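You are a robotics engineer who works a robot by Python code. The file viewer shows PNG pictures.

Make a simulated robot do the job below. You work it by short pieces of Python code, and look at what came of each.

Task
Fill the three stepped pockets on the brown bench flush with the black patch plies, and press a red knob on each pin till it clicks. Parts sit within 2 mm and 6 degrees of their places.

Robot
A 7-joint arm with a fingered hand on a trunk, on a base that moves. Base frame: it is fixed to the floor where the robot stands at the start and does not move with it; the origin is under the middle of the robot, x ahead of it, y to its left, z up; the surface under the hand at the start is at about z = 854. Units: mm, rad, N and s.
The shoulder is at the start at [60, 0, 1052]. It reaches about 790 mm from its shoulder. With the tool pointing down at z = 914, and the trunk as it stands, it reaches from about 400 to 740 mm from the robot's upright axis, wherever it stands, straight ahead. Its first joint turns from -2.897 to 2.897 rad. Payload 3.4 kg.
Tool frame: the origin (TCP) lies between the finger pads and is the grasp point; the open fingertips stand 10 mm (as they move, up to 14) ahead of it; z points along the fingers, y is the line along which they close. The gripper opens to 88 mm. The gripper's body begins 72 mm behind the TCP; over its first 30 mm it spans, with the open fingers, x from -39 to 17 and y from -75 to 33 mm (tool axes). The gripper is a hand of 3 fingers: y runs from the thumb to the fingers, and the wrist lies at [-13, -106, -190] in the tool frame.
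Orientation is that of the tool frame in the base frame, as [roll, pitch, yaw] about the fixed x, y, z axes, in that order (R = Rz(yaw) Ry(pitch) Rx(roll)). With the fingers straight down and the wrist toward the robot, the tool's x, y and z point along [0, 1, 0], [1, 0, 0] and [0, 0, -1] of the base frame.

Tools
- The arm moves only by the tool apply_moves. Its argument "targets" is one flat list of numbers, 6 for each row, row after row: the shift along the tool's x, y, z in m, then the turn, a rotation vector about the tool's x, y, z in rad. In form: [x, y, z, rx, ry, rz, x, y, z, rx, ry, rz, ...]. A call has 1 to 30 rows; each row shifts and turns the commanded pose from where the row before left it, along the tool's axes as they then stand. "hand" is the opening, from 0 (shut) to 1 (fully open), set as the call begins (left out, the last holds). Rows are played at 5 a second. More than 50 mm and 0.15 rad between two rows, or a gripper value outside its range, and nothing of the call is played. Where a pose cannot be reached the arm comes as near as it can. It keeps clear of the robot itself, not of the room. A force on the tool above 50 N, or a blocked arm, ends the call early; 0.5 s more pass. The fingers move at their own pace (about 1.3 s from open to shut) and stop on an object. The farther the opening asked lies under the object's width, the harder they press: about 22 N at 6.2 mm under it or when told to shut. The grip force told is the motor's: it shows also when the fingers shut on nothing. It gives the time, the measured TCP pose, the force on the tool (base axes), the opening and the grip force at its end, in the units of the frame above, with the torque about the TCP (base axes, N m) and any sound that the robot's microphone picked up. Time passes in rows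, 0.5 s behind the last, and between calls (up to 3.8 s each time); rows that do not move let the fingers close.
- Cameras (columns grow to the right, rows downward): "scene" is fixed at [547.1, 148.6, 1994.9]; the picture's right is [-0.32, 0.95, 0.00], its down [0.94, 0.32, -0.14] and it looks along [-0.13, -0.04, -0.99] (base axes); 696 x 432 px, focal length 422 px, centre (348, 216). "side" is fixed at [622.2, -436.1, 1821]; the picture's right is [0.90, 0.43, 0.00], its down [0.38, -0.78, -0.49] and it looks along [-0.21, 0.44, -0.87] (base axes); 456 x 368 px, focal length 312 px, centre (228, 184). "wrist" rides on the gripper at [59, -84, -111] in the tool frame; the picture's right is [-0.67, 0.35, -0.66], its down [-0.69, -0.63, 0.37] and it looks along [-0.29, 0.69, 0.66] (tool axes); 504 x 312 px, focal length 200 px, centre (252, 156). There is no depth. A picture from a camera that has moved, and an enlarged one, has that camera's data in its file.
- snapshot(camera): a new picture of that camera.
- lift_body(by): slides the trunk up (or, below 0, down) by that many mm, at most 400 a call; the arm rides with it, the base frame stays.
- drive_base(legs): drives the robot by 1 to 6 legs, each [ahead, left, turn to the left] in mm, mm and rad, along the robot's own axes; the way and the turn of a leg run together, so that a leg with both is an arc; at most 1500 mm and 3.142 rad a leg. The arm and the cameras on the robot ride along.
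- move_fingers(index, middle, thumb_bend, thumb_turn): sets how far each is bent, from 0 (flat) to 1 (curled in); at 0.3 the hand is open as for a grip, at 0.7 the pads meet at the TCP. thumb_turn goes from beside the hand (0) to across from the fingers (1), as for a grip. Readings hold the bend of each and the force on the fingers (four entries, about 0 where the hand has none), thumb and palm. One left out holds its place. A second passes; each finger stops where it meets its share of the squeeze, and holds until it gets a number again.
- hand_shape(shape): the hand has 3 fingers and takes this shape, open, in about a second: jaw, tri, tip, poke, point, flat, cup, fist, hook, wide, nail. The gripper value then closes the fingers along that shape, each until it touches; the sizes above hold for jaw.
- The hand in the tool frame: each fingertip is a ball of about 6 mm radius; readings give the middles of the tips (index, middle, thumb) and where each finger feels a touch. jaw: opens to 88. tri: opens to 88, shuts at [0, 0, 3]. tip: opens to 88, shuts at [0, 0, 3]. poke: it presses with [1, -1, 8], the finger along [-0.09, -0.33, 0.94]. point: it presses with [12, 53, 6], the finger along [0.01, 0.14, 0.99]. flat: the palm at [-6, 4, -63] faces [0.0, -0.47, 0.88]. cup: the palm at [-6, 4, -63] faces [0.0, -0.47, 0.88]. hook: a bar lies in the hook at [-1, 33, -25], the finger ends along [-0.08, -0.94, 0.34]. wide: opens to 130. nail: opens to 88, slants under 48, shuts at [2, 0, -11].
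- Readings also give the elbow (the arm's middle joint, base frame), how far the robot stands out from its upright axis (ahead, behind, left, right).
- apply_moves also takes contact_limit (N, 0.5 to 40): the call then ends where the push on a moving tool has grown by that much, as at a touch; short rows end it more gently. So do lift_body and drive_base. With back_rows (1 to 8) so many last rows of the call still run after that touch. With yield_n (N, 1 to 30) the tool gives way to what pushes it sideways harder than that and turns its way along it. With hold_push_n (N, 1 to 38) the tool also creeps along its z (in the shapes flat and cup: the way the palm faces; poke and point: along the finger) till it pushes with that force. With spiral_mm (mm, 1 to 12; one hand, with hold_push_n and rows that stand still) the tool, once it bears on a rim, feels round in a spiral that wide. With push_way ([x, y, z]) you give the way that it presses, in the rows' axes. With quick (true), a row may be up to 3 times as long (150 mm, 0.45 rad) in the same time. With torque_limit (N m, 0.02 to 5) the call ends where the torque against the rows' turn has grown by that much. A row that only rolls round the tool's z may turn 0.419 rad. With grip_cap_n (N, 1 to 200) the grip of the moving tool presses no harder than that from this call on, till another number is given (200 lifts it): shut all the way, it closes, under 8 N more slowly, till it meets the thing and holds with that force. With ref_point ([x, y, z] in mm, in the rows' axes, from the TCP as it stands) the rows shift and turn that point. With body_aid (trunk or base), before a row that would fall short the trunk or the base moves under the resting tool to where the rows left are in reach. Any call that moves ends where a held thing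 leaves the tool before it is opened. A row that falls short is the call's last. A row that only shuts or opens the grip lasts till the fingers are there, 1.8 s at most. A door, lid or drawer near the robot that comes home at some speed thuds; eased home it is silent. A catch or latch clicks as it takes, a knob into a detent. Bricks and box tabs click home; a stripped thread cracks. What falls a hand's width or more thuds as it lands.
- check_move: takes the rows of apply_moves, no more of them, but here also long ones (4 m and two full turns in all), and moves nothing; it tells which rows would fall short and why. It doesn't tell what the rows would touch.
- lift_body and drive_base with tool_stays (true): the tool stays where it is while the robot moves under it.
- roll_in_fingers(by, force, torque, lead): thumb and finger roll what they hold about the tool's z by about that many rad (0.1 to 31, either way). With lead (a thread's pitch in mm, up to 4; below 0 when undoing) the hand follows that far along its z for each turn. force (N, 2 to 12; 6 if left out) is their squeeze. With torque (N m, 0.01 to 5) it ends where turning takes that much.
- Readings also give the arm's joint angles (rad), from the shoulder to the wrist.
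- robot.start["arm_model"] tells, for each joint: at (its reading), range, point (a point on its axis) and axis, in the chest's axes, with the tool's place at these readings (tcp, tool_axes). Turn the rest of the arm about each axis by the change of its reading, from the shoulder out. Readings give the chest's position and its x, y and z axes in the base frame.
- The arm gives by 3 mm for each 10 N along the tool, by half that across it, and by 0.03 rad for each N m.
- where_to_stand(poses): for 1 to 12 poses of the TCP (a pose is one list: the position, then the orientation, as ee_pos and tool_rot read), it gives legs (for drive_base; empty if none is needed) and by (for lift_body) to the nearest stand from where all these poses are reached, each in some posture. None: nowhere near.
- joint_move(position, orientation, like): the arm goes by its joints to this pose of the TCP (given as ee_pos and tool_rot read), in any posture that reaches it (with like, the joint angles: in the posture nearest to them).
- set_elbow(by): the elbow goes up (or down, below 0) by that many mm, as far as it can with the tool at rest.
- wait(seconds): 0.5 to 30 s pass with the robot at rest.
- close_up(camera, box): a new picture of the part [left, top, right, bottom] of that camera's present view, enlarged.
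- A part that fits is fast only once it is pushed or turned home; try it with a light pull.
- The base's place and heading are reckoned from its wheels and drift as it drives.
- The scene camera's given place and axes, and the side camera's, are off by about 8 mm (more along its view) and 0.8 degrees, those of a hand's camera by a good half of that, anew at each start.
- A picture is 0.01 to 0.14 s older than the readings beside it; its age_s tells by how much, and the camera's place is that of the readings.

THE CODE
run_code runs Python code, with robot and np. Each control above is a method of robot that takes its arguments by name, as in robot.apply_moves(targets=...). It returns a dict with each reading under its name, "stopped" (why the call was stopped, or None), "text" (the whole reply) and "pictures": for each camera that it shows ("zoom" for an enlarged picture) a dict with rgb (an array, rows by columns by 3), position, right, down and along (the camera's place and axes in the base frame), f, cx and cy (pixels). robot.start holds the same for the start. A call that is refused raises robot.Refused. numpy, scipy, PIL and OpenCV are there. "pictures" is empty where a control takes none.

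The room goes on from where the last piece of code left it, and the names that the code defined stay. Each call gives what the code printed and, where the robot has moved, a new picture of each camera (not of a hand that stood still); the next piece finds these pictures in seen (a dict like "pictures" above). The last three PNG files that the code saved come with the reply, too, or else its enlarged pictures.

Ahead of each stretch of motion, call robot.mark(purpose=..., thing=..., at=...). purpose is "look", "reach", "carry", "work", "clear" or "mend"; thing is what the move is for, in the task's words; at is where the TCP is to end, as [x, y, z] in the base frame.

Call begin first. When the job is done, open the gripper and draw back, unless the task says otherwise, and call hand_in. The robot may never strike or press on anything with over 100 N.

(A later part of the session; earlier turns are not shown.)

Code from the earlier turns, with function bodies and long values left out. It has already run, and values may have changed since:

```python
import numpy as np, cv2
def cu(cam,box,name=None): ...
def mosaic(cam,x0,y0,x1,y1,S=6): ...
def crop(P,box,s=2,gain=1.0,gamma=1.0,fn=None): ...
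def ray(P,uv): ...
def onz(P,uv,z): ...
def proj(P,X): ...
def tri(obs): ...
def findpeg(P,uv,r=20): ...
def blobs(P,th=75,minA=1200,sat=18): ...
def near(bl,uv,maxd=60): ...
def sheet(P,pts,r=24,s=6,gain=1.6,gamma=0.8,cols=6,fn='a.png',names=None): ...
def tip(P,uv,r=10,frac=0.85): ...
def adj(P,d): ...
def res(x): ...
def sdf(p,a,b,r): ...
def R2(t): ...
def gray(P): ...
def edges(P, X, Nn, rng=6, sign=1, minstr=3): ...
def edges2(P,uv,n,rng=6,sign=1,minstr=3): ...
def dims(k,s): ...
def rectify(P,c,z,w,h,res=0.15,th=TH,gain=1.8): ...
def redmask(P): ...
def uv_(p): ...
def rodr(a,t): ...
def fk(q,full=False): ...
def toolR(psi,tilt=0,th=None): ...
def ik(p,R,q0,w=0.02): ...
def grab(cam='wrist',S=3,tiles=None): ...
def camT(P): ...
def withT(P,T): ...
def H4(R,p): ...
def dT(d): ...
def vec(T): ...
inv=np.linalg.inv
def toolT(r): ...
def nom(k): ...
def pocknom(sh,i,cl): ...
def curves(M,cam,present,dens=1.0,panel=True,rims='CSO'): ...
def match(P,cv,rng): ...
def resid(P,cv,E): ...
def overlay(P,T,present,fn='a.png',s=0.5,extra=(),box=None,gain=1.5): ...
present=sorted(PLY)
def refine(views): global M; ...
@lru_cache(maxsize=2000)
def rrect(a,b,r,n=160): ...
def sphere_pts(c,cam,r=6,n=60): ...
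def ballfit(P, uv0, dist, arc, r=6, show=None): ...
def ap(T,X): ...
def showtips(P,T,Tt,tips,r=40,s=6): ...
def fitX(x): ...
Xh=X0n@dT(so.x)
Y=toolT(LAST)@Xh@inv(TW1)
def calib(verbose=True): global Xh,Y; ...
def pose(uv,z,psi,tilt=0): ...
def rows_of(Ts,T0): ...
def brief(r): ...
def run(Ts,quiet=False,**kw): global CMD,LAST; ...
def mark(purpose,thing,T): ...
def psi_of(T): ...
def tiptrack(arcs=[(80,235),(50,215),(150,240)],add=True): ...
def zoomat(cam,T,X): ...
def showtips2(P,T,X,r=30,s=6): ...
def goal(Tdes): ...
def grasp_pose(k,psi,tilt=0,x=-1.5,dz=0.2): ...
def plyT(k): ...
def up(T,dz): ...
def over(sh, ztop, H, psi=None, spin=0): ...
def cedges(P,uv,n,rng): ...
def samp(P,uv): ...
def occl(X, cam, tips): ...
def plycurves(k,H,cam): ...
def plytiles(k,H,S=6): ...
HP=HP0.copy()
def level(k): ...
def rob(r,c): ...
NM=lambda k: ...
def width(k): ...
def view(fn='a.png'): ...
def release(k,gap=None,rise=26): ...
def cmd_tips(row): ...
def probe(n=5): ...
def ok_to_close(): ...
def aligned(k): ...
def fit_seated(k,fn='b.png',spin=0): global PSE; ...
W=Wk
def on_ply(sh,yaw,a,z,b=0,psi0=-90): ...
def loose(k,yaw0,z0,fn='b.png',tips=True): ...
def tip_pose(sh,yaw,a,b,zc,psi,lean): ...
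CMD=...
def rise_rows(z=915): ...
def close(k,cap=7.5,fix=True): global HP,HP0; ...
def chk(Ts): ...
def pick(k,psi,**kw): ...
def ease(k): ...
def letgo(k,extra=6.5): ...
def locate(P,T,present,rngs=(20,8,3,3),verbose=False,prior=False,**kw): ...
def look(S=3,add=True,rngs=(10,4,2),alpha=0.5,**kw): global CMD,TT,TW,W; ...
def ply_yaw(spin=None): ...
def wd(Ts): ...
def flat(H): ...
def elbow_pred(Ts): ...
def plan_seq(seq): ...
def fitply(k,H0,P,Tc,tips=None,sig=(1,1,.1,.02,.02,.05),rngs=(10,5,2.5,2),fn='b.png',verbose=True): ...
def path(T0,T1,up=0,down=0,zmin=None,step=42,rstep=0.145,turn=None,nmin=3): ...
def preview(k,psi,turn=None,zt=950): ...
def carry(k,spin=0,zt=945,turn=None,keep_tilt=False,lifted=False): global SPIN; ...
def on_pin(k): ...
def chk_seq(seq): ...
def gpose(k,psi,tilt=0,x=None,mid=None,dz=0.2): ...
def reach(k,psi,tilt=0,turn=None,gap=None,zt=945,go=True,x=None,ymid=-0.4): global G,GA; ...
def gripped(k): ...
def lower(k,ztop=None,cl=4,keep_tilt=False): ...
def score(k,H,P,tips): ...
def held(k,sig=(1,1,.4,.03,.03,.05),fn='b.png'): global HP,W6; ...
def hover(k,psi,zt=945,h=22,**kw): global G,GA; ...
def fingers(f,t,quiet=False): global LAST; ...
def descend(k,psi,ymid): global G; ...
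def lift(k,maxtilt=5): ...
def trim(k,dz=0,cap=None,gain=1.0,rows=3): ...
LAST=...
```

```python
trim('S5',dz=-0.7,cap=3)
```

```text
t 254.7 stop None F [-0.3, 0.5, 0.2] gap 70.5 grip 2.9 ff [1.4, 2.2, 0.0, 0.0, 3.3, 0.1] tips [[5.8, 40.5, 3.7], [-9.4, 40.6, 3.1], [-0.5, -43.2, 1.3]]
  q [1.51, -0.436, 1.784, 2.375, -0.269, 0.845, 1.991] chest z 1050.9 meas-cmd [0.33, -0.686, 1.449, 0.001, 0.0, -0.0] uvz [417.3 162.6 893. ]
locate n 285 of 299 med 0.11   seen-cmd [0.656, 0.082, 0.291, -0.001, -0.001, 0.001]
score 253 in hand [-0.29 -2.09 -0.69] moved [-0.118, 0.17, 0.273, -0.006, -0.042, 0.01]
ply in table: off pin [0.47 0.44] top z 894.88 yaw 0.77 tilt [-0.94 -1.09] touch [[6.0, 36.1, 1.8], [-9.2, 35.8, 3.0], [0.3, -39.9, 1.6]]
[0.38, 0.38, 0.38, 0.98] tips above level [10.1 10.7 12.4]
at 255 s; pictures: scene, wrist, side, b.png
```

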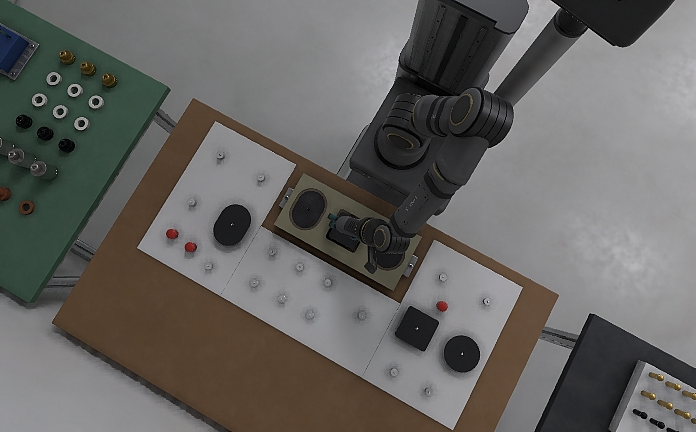

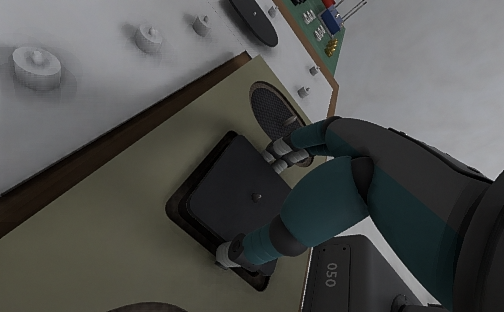

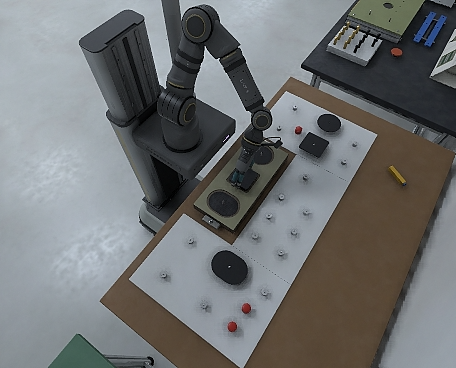

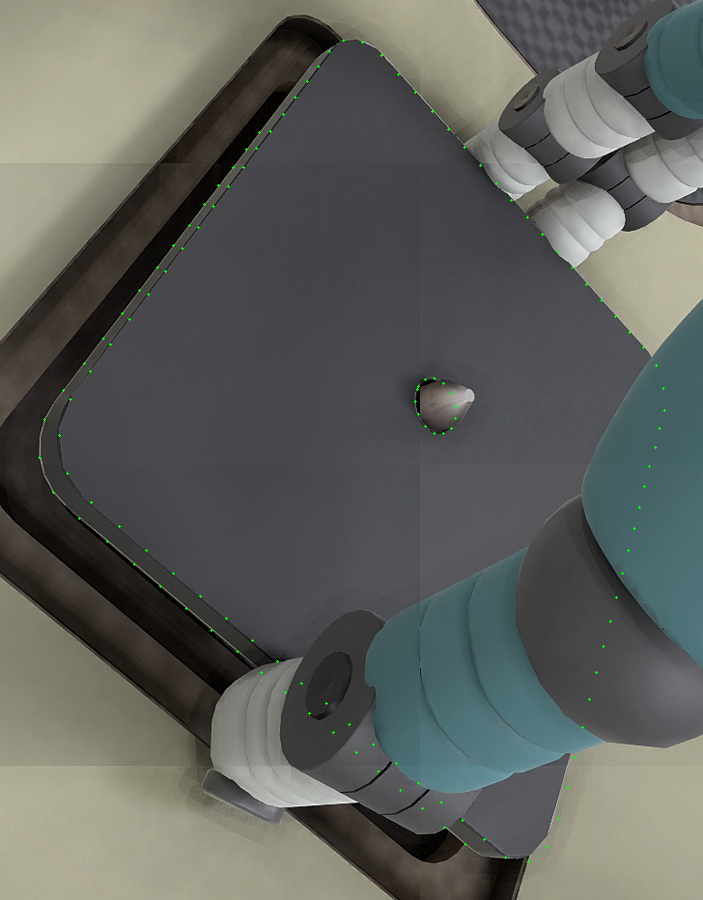

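```python
trim('S5',dz=0.4,gain=0.9)
```

```text
t 255.4 stop None F [-1.7, -0.4, -0.2] gap 70.5 grip 3.0 ff [1.5, 1.8, 0.0, 0.0, 3.0, 0.0] tips [[5.2, 40.9, 2.9], [-9.4, 40.6, 3.1], [-0.5, -43.2, 1.3]]
  q [1.52, -0.443, 1.794, 2.368, -0.262, 0.85, 1.991] chest z 1050.9 meas-cmd [0.707, -0.959, 1.948, -0.003, -0.001, -0.003] uvz [417.6 162.9 892.9]
locate n 291 of 300 med 0.12   seen-cmd [1.076, -0.154, 0.829, -0.002, -0.001, -0.003]
score 246 in hand [-0.61 -1.92 -0.87] moved [-0.315, -0.169, 0.194, -0.001, 0.009, -0.001]
ply in table: off pin [0.57 0.49] top z 894.92 yaw 0.22 tilt [-0.43 -0.96] touch [[5.4, 37.1, 1.4], [-9.1, 36.4, 3.1], [0.2, -39.0, 1.1]]
[0.38, 0.38, 0.38, 0.98] tips above level [10.8 10.6 12.3]
at 255 s; pictures: scene, wrist, side, b.png
```

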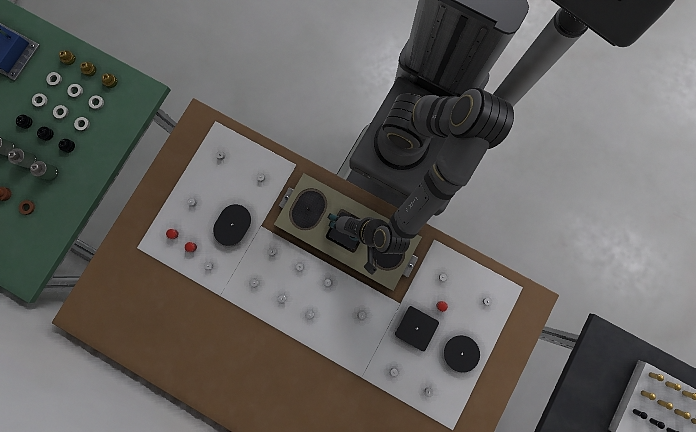

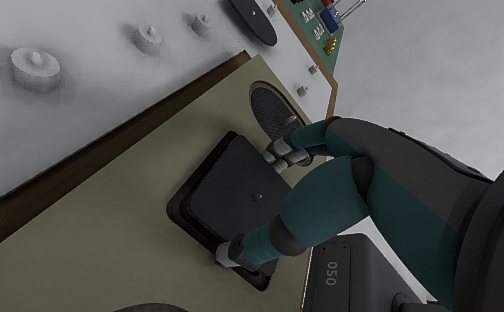

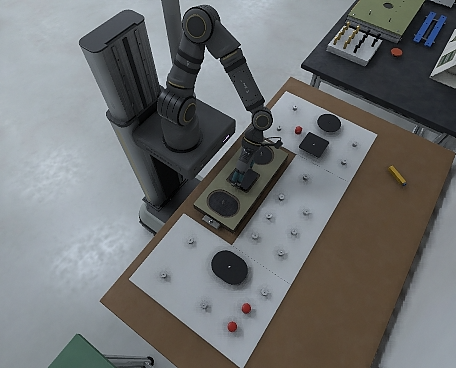

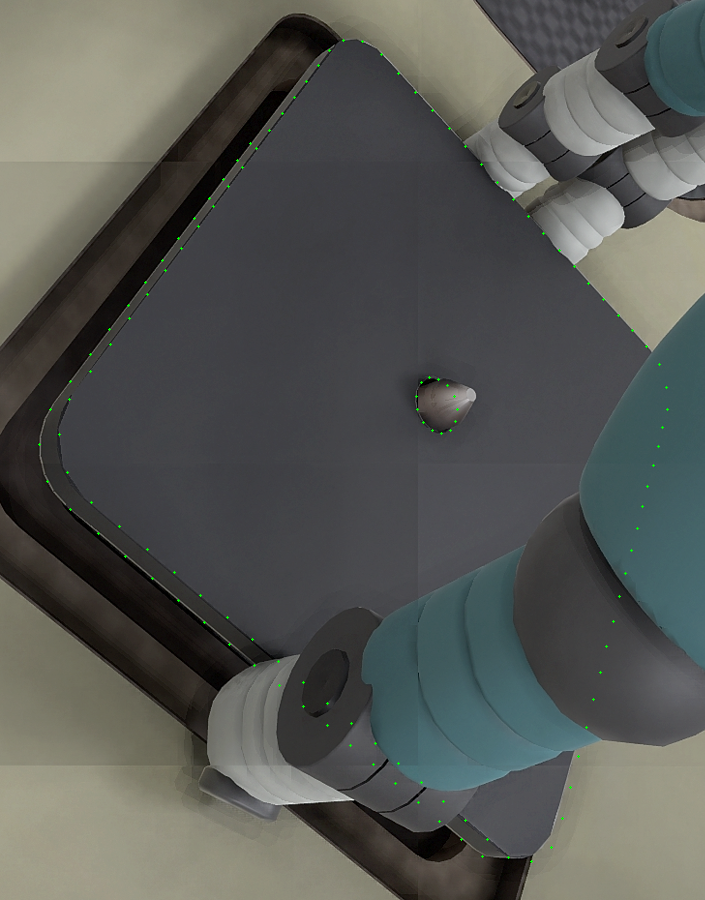

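```python
letgo('S5',14); loose('S5',0,level('S5'),fn='b.png')
```

```text
t 260.6 stop None F [-0.3, 0.1, 0.3] gap 79.8 grip 0.1 ff [0.1, 0.1, 0.1, 0.0, 0.1, 0.0] tips [[4.4, 48.7, 1.7], [-8.9, 50.5, 3.4], [-0.4, -50.8, 1.0]]
  q [1.522, -0.443, 1.794, 2.368, -0.262, 0.85, 1.991] chest z 1050.9 meas-cmd [3.296, -0.532, 1.145, -0.003, 0.001, -0.003] uvz [420.2 162.5 893.7]
locate n 319 of 338 med 0.14   seen-cmd [1.479, -0.257, 0.734, -0.001, 0.0, -0.002]
ply n [160, 5, 9] inl 158 shift [0.475, 0.345, 0.362, -0.01, -0.001, 0.0] edge 0.84 t 3.95
loose ply [0.47 0.34 0.36] yaw 0.02 tilt [-0.03  0.58]
at 265 s; pictures: scene, wrist, side, c.png, b.png
```

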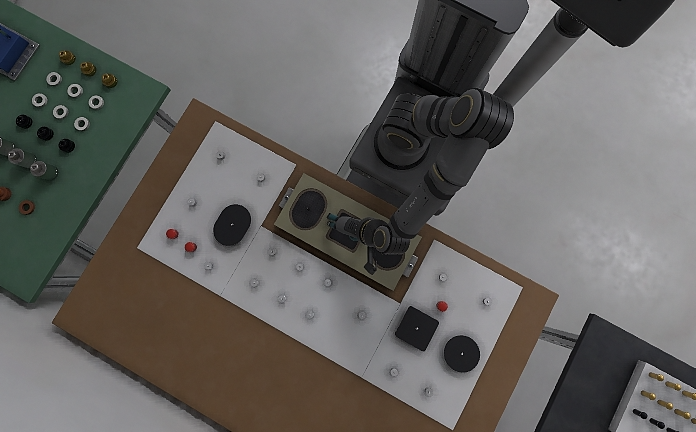

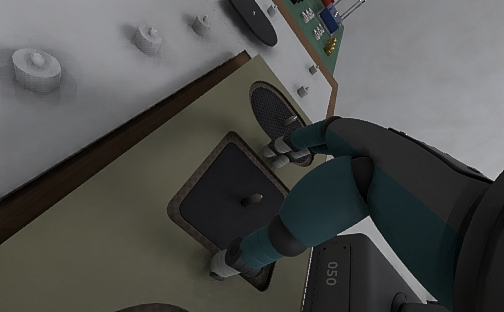

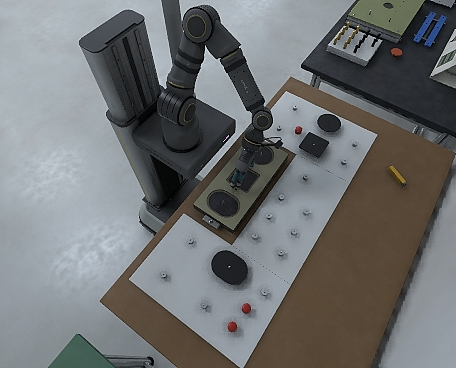

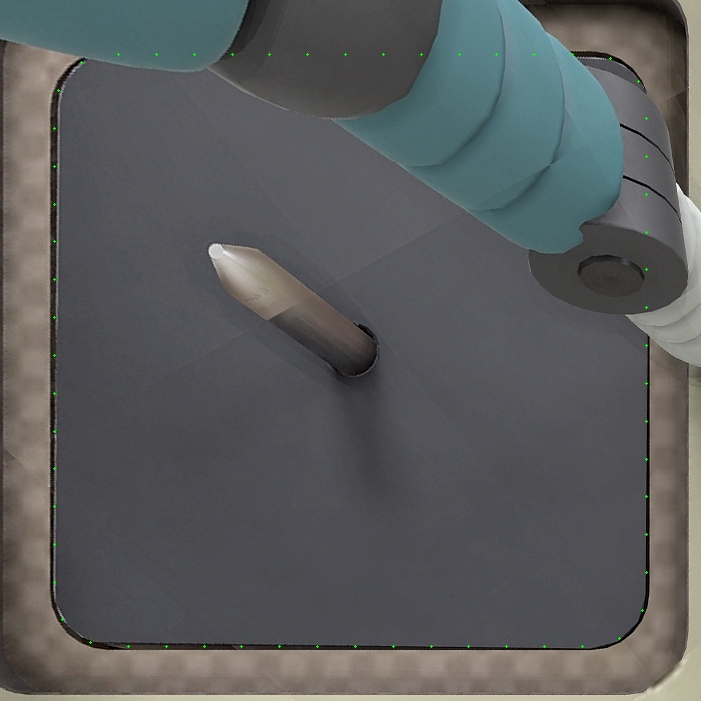

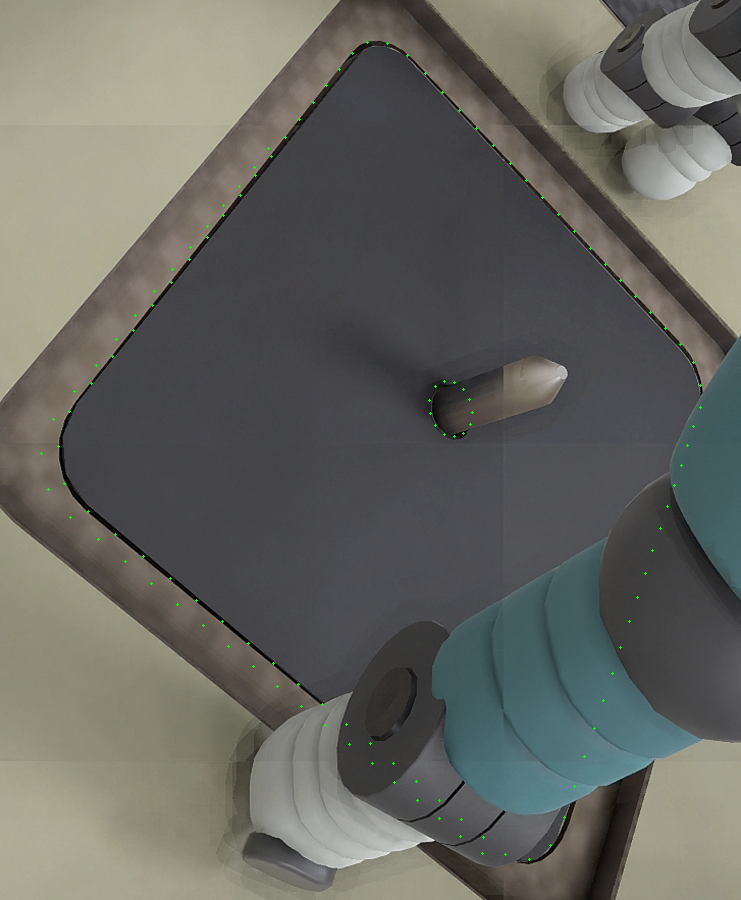

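```python
Ts=rise_rows(918); mark('clear',NM('S5'),Ts[-1]); run(Ts,quiet=True)
YOFF=-1.5; ZM=1.5; LEAN=0
mark('reach',NM('S6'),Y@gpose('S6',-90))
r=robot.hand_shape(shape='wide'); print(r['text']); LAST=r; GMAX=130
hover('S6',-90,hand=102/130)
look(3); print(LAST['bend'],LAST['fingertips'],LAST['finger_gap'])
```

```text
time: 267.3
ee_pos: [437.1, 92.4, 914.2]
tool_rot: [3.139, 0.0, -0.143]
force: [0.3, 0.6, 0.4]
moment: [-0.05, -0.02, 0.03]
finger_gap: 128.4
gripper_force: 0.1
shape: wide
bend: [0.14, 0.16, 0.0, 1.0]
finger forces: [0.0, 0.1, 0.0, 0.1, 0.1, 0.0]
fingertips: [[5.5, 69.8, -12.5], [-9.6, 68.6, -9.7], [-0.4, -69.4, -12.3]]
joint angles: [1.386, -0.374, 1.649, 2.356, -0.323, 0.93, 1.998]
elbow: [194.2, 248.7, 1294.5]
trunk travel left (down, up): [-525.0, 65.0]
robot x, y, heading: [107.3, 165.0, -0.171]
stands out: [413.0, 277.0, 274.0, 281.0]
chest position: [104.7, 161.8, 1051.3]
chest axes: [[0.9853, -0.1709, 0.0005], [0.1709, 0.9853, -0.0008], [-0.0004, 0.0009, 1.0]]
11 rows: every row is in reach
t 270.2 stop None F [-0.5, 0.5, 0.5] gap 102.7 grip 0.0 ff [0.0, 0.0, 0.0, 0.1, 0.0, 0.0] tips [[4.5, 56.3, -1.3], [-9.0, 57.2, -0.9], [0.4, -57.1, -1.6]]
  q [2.025, -1.21, 2.236, 0.848, 0.272, 1.676, 2.059] chest z 1050.0 meas-cmd [0.201, -0.339, 0.629, -0.005, 0.0, 0.002] uvz [553.  442.4 895.6]
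locate n 316 of 319 med 0.12   seen-cmd [1.53, -0.275, 0.406, -0.005, 0.001, 0.002]
[0.26, 0.26, 0.06, 0.99] [[4.5, 56.3, -1.3], [-9.0, 57.2, -0.9], [0.4, -57.1, -1.6]] 102.7
at 270 s; pictures: scene, wrist, side, 2145_zoom.png, 2146_zoom.png, 2147_zoom.png
```

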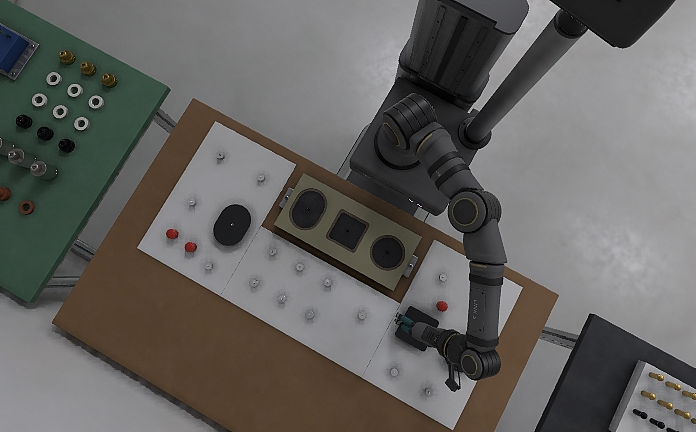

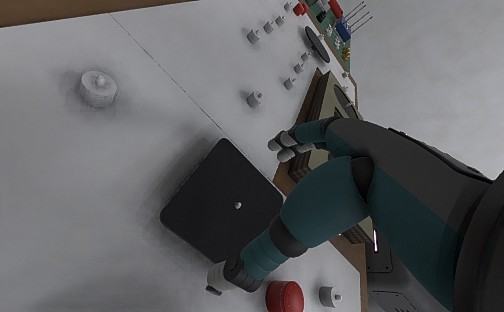

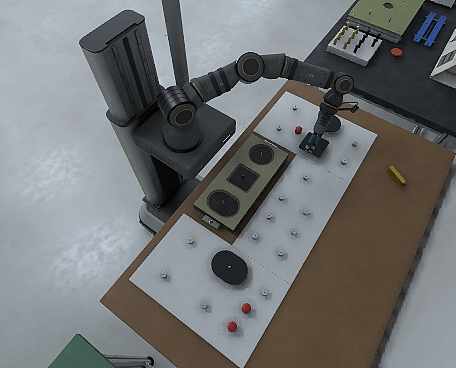

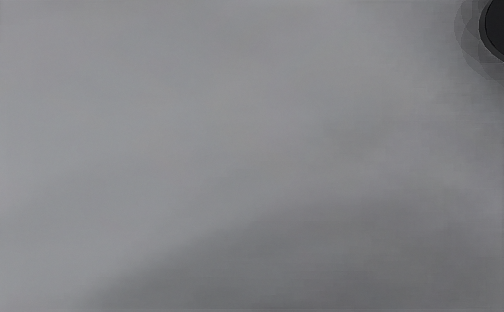

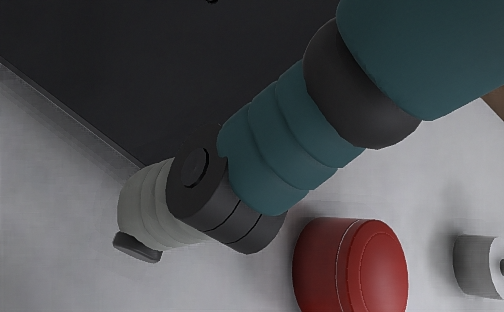

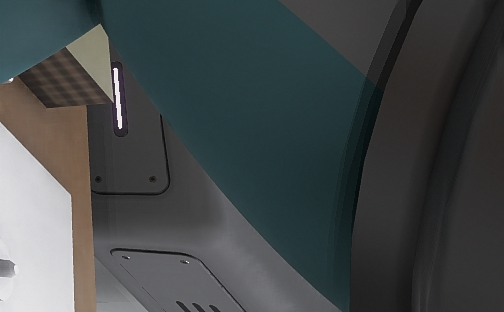

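```python
KV=[(W,TW.copy())]
YOFF=-0.2; ZM=1.8; LEAN=0; GA=('S6',-90,0)
descend('S6',-90,-0.2)
KV.append((W,TW.copy()))
if ok_to_close():
    close('S6',cap=5.5); held('S6',sig=(1,1,.4,.02,.02,.05),fn='a.png'); print(LAST['finger forces'],LAST['bend'],LAST['fingertips'], gripped('S6'))
```

```text
t 272.0 stop None F [0.0, -1.0, -0.1] gap 102.7 grip 0.1 ff [0.0, 0.0, 0.0, 0.0, 0.0, 0.0] tips [[4.5, 56.3, -1.3], [-9.0, 57.2, -0.9], [0.4, -57.1, -1.6]]
  q [2.021, -1.246, 2.241, 0.855, 0.293, 1.642, 2.077] chest z 1050.0 meas-cmd [0.988, 0.552, 1.027, -0.005, 0.0, 0.004] uvz [553.8 442.8 873.5]
locate n 331 of 336 med 0.14   seen-cmd [0.979, -0.021, -0.164, -0.005, 0.001, 0.004]
off grasp [ 0.972 -0.033 -0.184 -0.005  0.001  0.004] tips z [876.3 875.9 876. ]
t 273.5 stop None F [-0.3, -0.2, 3.0] gap 83.4 grip 5.3 ff [5.1, 2.3, 0.0, 0.0, 6.5, 0.0] tips [[5.4, 47.1, 2.8], [-9.0, 47.2, 3.2], [0.2, -50.4, 0.7]]
  q [2.019, -1.244, 2.241, 0.857, 0.293, 1.644, 2.075] chest z 1050.1 meas-cmd [-1.289, -0.464, -1.191, -0.002, -0.0, 0.001] uvz [552.  443.8 875.8]
locate n 333 of 335 med 0.14   seen-cmd [-0.019, 1.171, -1.232, -0.002, 0.001, 0.002]
HP [-1.47 -1.35  1.33] touch [[4.7, 42.3, 1.2], [-9.4, 41.9, 3.4], [-0.4, -45.8, 1.6]]
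score 201 in hand [-1.22 -1.71  1.34] moved [0.253, 0.367, -0.01, -0.008, 0.008, 0.0]
ply in table: off pin [135.29 280.38] top z 874.51 yaw 0.02 tilt [0.44 0.45] touch [[4.7, 42.3, 1.2], [-9.4, 41.9, 3.4], [-0.4, -45.8, 1.6]]
[5.1, 2.3, 0.0, 0.0, 6.5, 0.0] [0.31, 0.33, 0.0, 0.97] [[5.4, 47.1, 2.8], [-9.0, 47.2, 3.2], [0.2, -50.4, 0.7]] True
at 273 s; pictures: scene, wrist, side, a.png
```

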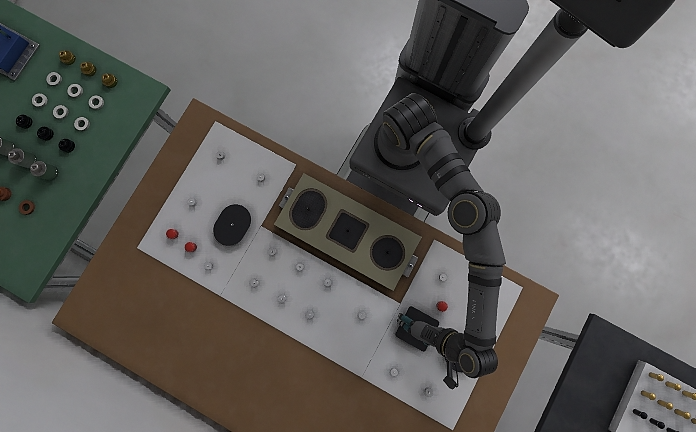

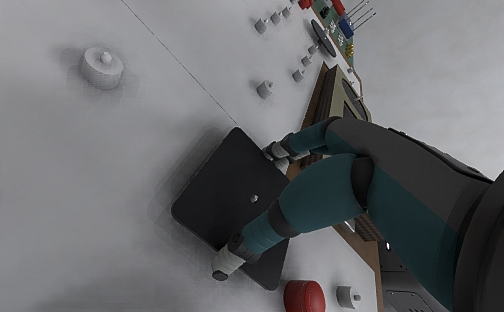

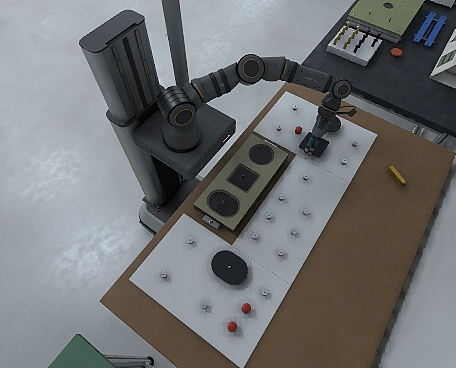

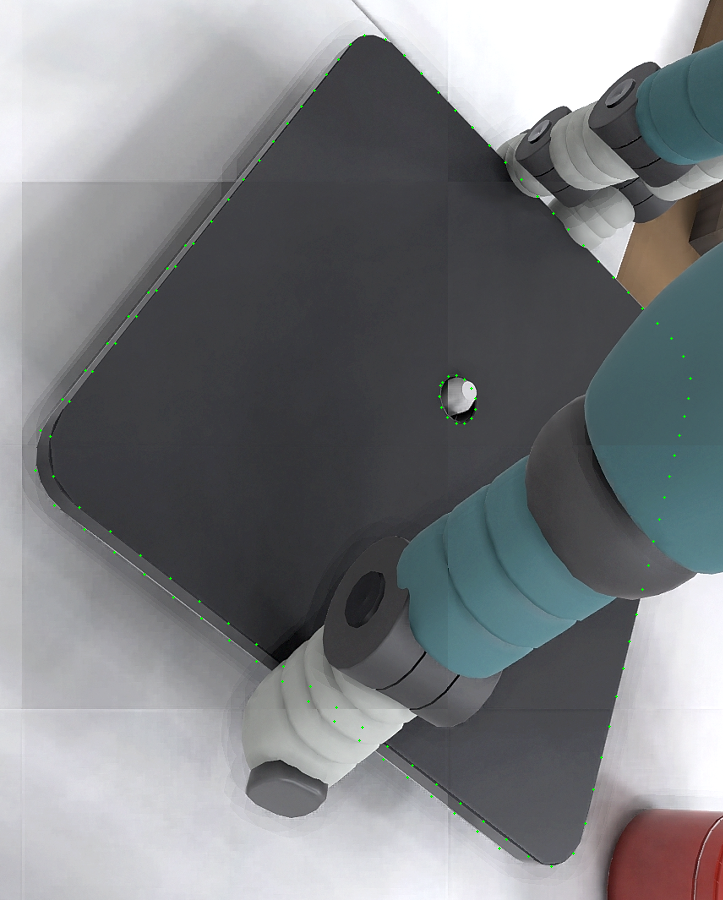

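```python
mark('carry',NM('S6'),Y@over('S',911.5,flat(HP)))
present.remove('S6')
run([up(CMD,2.5),up(CMD,5)]); look(3,add=False,alpha=0.0); held('S6',sig=(1.5,1.5,.6,.04,.04,.05),fn='a.png'); print(LAST['finger forces'],LAST['bend'],LAST['fingertips'], gripped('S6'))
```

```text
t 274.4 stop None F [-0.5, -3.5, 1.8] gap 80.4 grip 5.8 ff [2.7, 1.3, 0.0, 0.1, 0.9, 0.1] tips [[5.1, 45.9, 3.8], [-9.3, 45.5, 3.3], [0.4, -43.1, 3.3]]
  q [2.019, -1.236, 2.236, 0.859, 0.29, 1.649, 2.07] chest z 1050.0 meas-cmd [0.162, 2.239, -1.086, -0.002, 0.001, 0.0] uvz [553.5 441.1 880.7]
locate n 286 of 286 med 0.11   seen-cmd [0.126, 2.051, -0.397, -0.004, 0.0, 0.001]
score 114 in hand [-1.07 -2.68  1.29] moved [0.148, 0.963, 0.053, 0.016, 0.036, -0.007]
ply in table: off pin [135.57 280.46] top z 878.72 yaw -0.32 tilt [ 2.55 -0.36] touch [[4.9, 40.6, 1.0], [-9.4, 42.0, 4.2], [-0.3, -41.8, 9.1]]
[2.7, 1.3, 0.0, 0.1, 0.9, 0.1] [0.33, 0.34, 0.33, 0.98] [[5.1, 45.9, 3.8], [-9.3, 45.5, 3.3], [0.4, -43.1, 3.3]] False
at 274 s; pictures: scene, wrist, side, a.png
```

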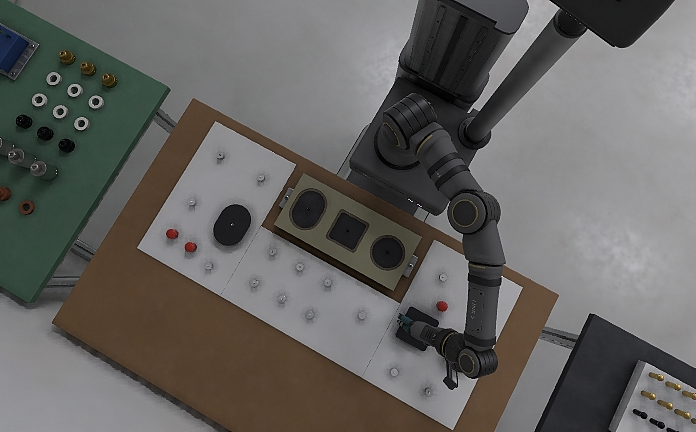

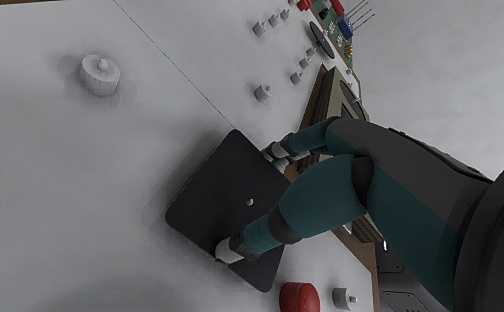

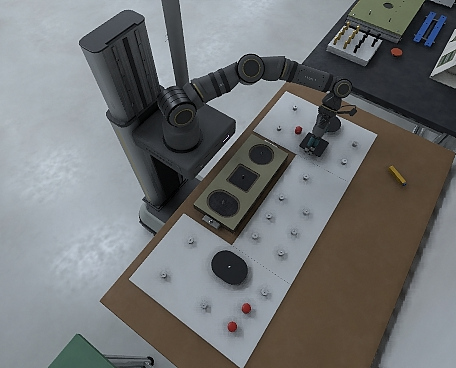

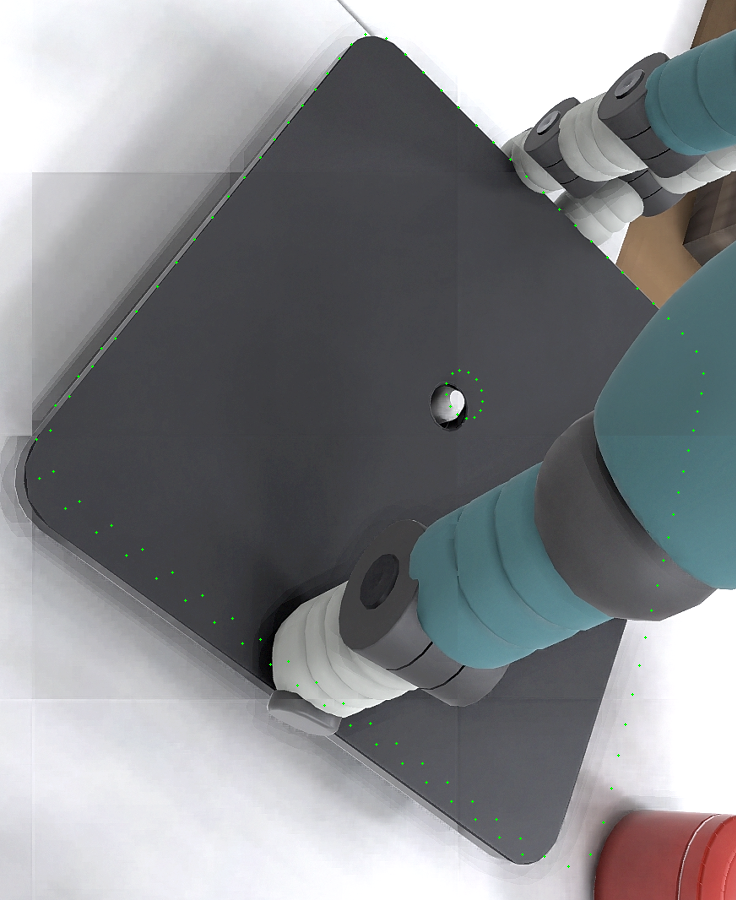

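```python
print(KV[1][0].keys())
from PIL import Image
def planeview(P,x0,box=(-80,80,-70,20),s=6):
    # picture resampled on the tool plane x=x0 ; y to the right, z down
    C=withT(P,Xh)
    ys=np.arange(box[0],box[1],1/s); zs=np.arange(box[2],box[3],1/s)
    YY,ZZ=np.meshgrid(ys,zs); X=np.c_[np.full(YY.size,x0),YY.ravel(),ZZ.ravel()]
    uv=proj(C,X).reshape(YY.shape+(2,)).astype(np.float32)
    im=cv2.remap(P['rgb'],uv[...,0],uv[...,1],cv2.INTER_CUBIC)
    im=(255*(im/255.)**0.6).astype(np.uint8)
    for y in range(box[0],box[1],10):
        c=int((y-box[0])*s); cv2.line(im,(c,0),(c,8),(255,255,0),1); cv2.putText(im,str(y),(c+2,20),0,0.4,(255,255,0),1)
    for z in range(box[2],box[3],10):
        r_=int((z-box[2])*s); cv2.line(im,(0,r_),(8,r_),(255,255,0),1); cv2.putText(im,str(z),(10,r_+4),0,0.4,(255,255,0),1)
    return im
Wn=grab('wrist',3)
a=planeview(KV[1][0],7); b=planeview(Wn,7)
Image.fromarray(np.vstack([a,b])).save('a.png')
```

```text
dict_keys(['position', 'right', 'down', 'along', 'f', 'cx', 'cy', 'age_s', 'rgb', 'S', 'g'])
at 274 s; pictures: a.png
```

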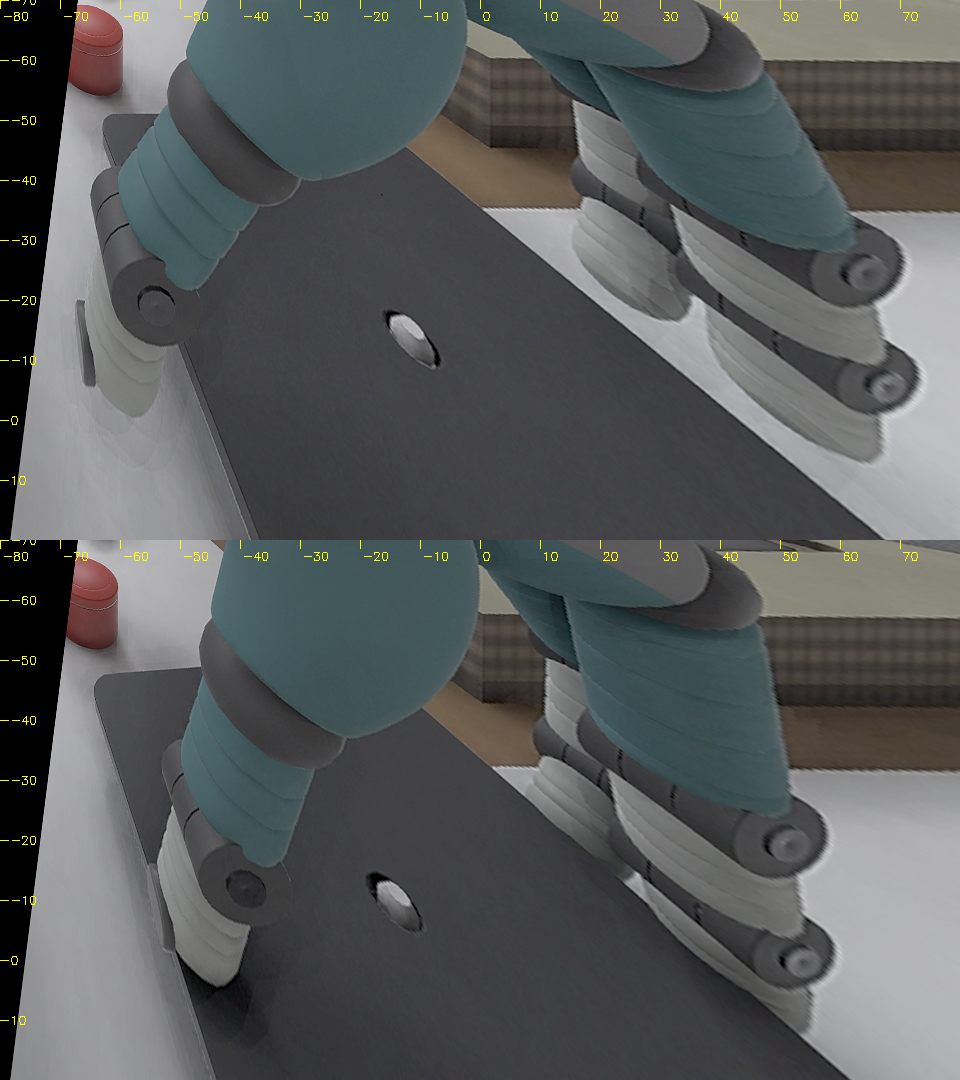

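```python
YOFF=4.0; ZM=0.5; LEAN=0; G=gpose('S6',-90); T1=Y@G
mark('mend',NM('S6'),T1)
run([CMD,CMD,CMD,CMD@dT(0.5*vec(inv(CMD)@T1)),T1],hand=108/130)
present.append('S6')
look(3)
print('off grasp',vec(inv(G)@TT).round(3),'tips z',ap(TT,LAST['fingertips'])[:,2].round(1))
HP=inv(TT)@plyT('S6'); held('S6',sig=(1,1,.4,.02,.02,.05),fn='a.png')
```

```text
t 280.9 stop None F [0.7, -0.5, 0.6] gap 102.9 grip 0.1 ff [0.0, 0.0, 0.1, 0.0, 0.0, 0.0] tips [[5.4, 56.7, -1.4], [-8.6, 60.3, -2.4], [-0.1, -61.3, -4.0]]
  q [2.025, -1.253, 2.243, 0.838, 0.302, 1.648, 2.073] chest z 1050.0 meas-cmd [-1.153, -0.387, 0.708, 0.003, -0.005, -0.004] uvz [551.7 447.9 872.5]
locate n 332 of 341 med 0.14   seen-cmd [0.424, 0.849, -0.167, 0.002, -0.003, -0.004]
off grasp [ 0.475  0.873 -0.188  0.002 -0.003 -0.004] tips z [874.7 875.7 877.5]
score 188 in hand [-1.04  2.94 -1.07] moved [0.449, 0.176, -0.042, 0.0, -0.002, 0.01]
ply in table: off pin [135.48 280.19] top z 874.48 yaw 0.57 tilt [-0.14 -0.01] touch None
at 281 s; pictures: scene, wrist, side, a.png
```

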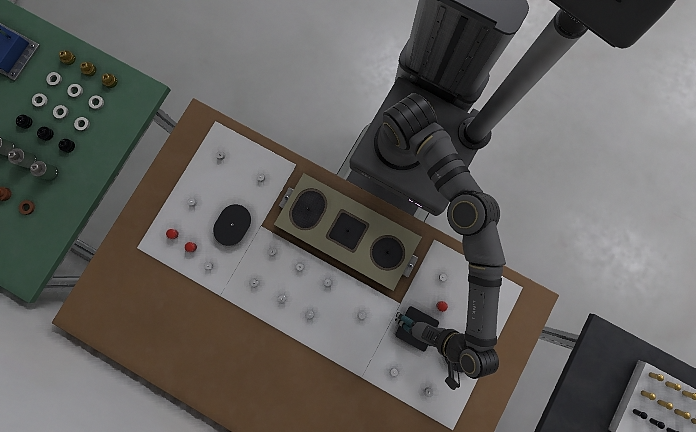

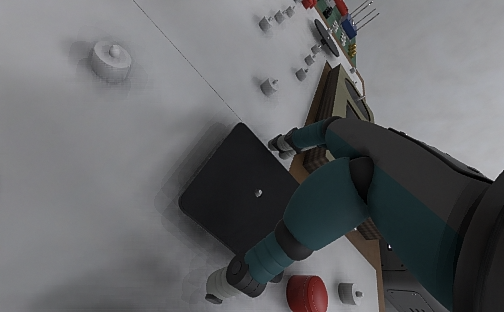

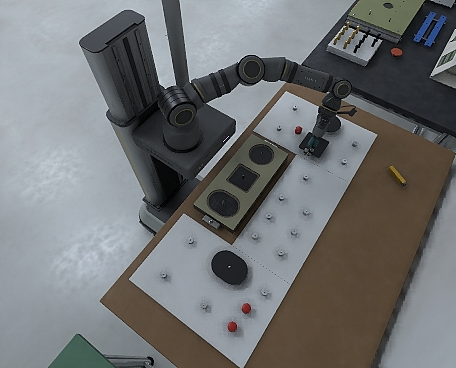

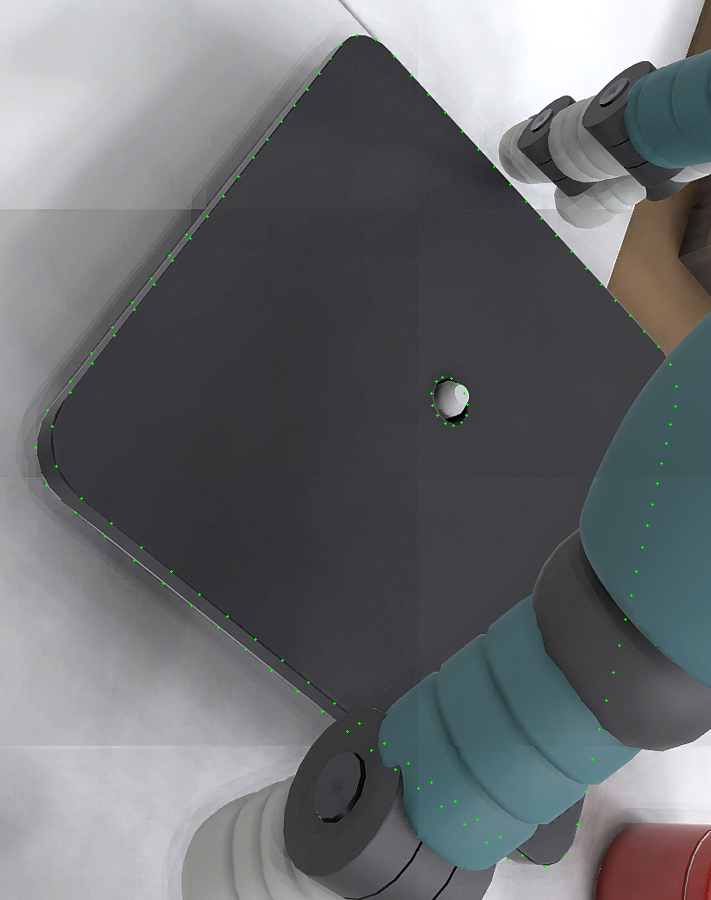

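```python
mark('reach',NM('S6'),Y@G)
close('S6',cap=3); held('S6',sig=(1,1,.4,.02,.02,.05),fn='a.png'); print(LAST['finger forces'],LAST['bend'],LAST['fingertips'])
Image.fromarray(planeview(W,8.5)).save('b.png')
```

```text
t 282.4 stop None F [-0.5, -1.3, -0.1] gap 83.7 grip 2.8 ff [2.3, 1.1, 0.1, 0.0, 1.1, 0.1] tips [[5.5, 51.8, 1.8], [-8.8, 50.0, 1.2], [-0.5, -48.1, 2.2]]
  q [2.025, -1.253, 2.243, 0.84, 0.302, 1.646, 2.073] chest z 1050.0 meas-cmd [-1.284, -0.32, 0.594, -0.0, -0.002, -0.002] uvz [551.8 447.4 872.7]
locate n 316 of 327 med 0.14   seen-cmd [0.417, 1.216, 0.165, 0.0, -0.002, -0.002]
HP [-1.69  2.33 -1.36] touch [[5.2, 46.0, 0.1], [-9.0, 46.6, 1.8], [0.4, -42.7, -1.5]]
score 208 in hand [-1.07  2.12 -1.17] moved [0.625, 0.21, -0.194, 0.013, 0.008, 0.019]
ply in table: off pin [135.66 280.23] top z 874.32 yaw 1.08 tilt [ 0.46 -0.76] touch [[5.2, 46.0, 0.1], [-9.0, 46.6, 1.8], [0.4, -42.7, -1.5]]
[2.3, 1.1, 0.1, 0.0, 1.1, 0.1] [0.28, 0.29, 0.35, 0.98] [[5.5, 51.8, 1.8], [-8.8, 50.0, 1.2], [-0.5, -48.1, 2.2]]
at 282 s; pictures: scene, wrist, side, a.png, b.png
```

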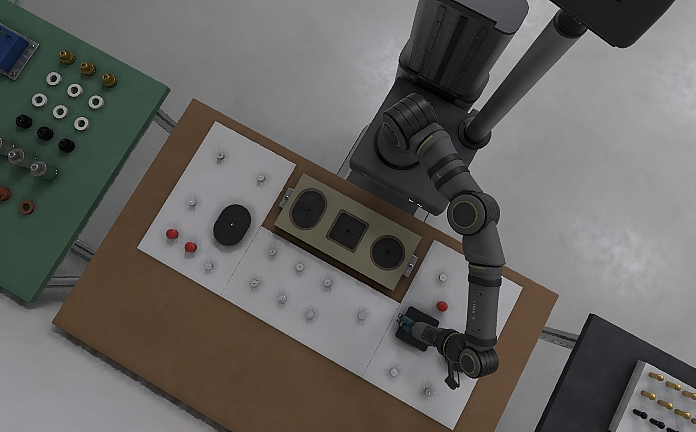

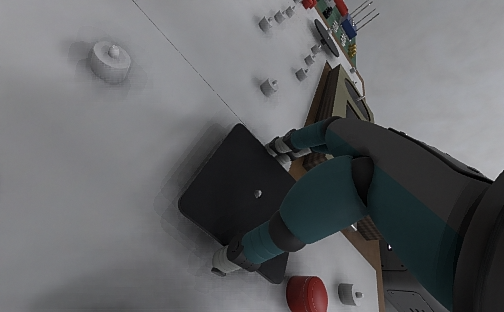

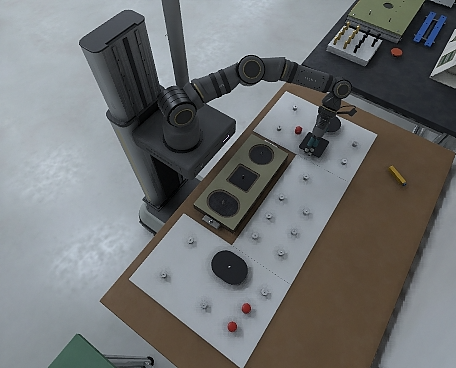

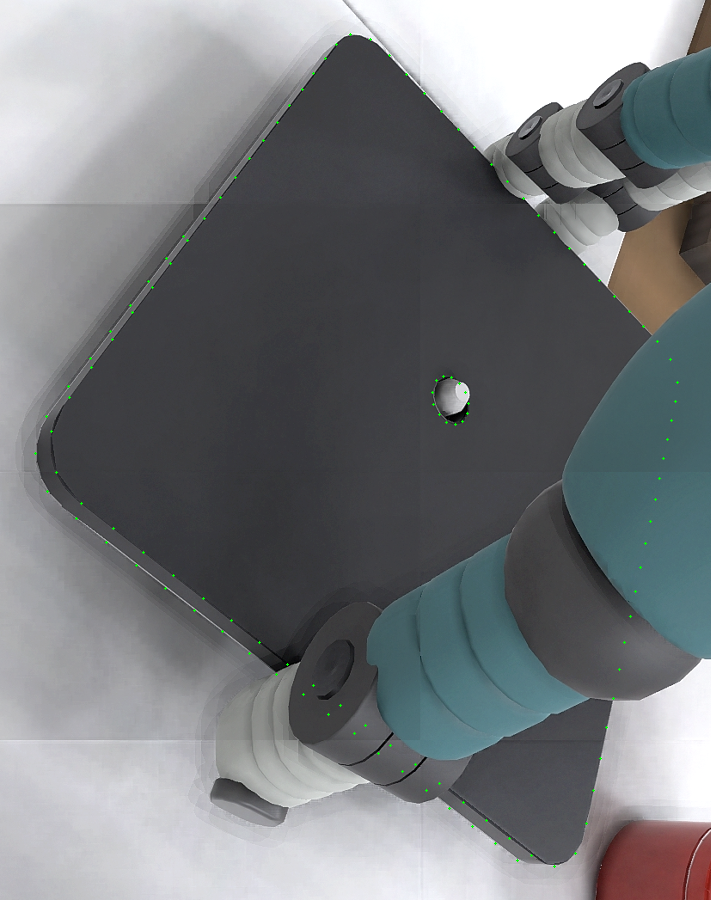

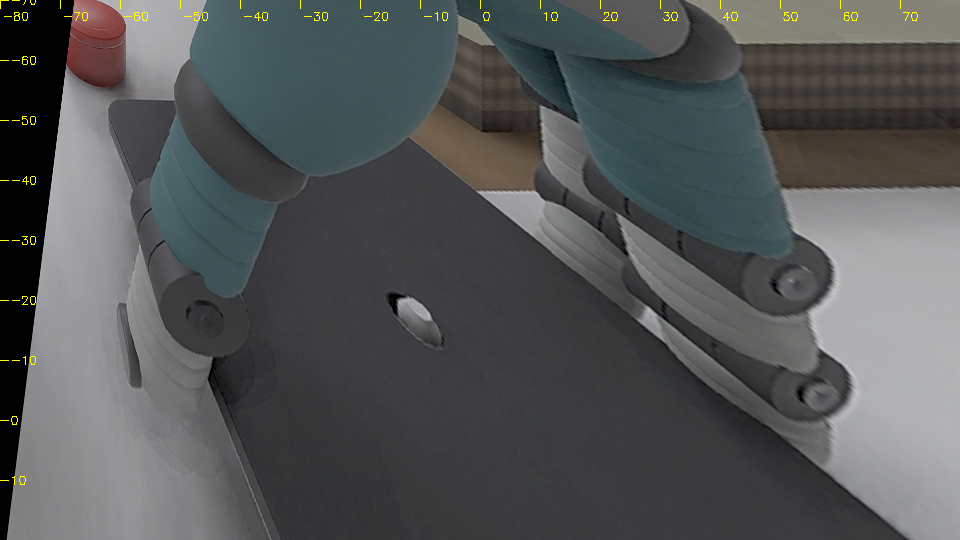

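```python
mark('carry',NM('S6'),Y@over('S',911.5,flat(HP)))
present.remove('S6')
run([up(CMD,0.5),up(CMD,1.5),up(CMD,4.5)],grip_cap_n=3.5); look(3,add=False,alpha=0.0); held('S6',sig=(1.5,1.5,.6,.04,.04,.05),fn='a.png'); print(LAST['finger forces'],LAST['bend'],LAST['fingertips'])
```

```text
t 283.6 stop None F [0.2, -3.0, 0.3] gap 84.8 grip 3.2 ff [2.6, 1.0, 0.1, 0.1, 0.7, 0.0] tips [[4.3, 50.8, 2.3], [-8.4, 50.8, 3.0], [-0.2, -47.1, 2.8]]
  q [2.019, -1.244, 2.238, 0.846, 0.3, 1.649, 2.068] chest z 1050.0 meas-cmd [-1.453, -0.092, -0.106, -0.0, -0.002, -0.003] uvz [551.6 447.2 877.9]
locate n 290 of 291 med 0.1   seen-cmd [-0.572, 0.196, 0.448, -0.0, -0.002, -0.005]
score 145 in hand [-0.16  0.2  -1.32] moved [0.932, 1.908, 0.134, 0.004, 0.024, -0.013]
ply in table: off pin [135.56 283.17] top z 878.7 yaw 0.53 tilt [ 1.87 -0.97] touch [[5.5, 46.2, 1.2], [-9.3, 46.4, 2.8], [-0.2, -41.8, 4.6]]
[2.6, 1.0, 0.1, 0.1, 0.7, 0.0] [0.29, 0.29, 0.32, 0.98] [[4.3, 50.8, 2.3], [-8.4, 50.8, 3.0], [-0.2, -47.1, 2.8]]
at 284 s; pictures: scene, wrist, side, a.png
```

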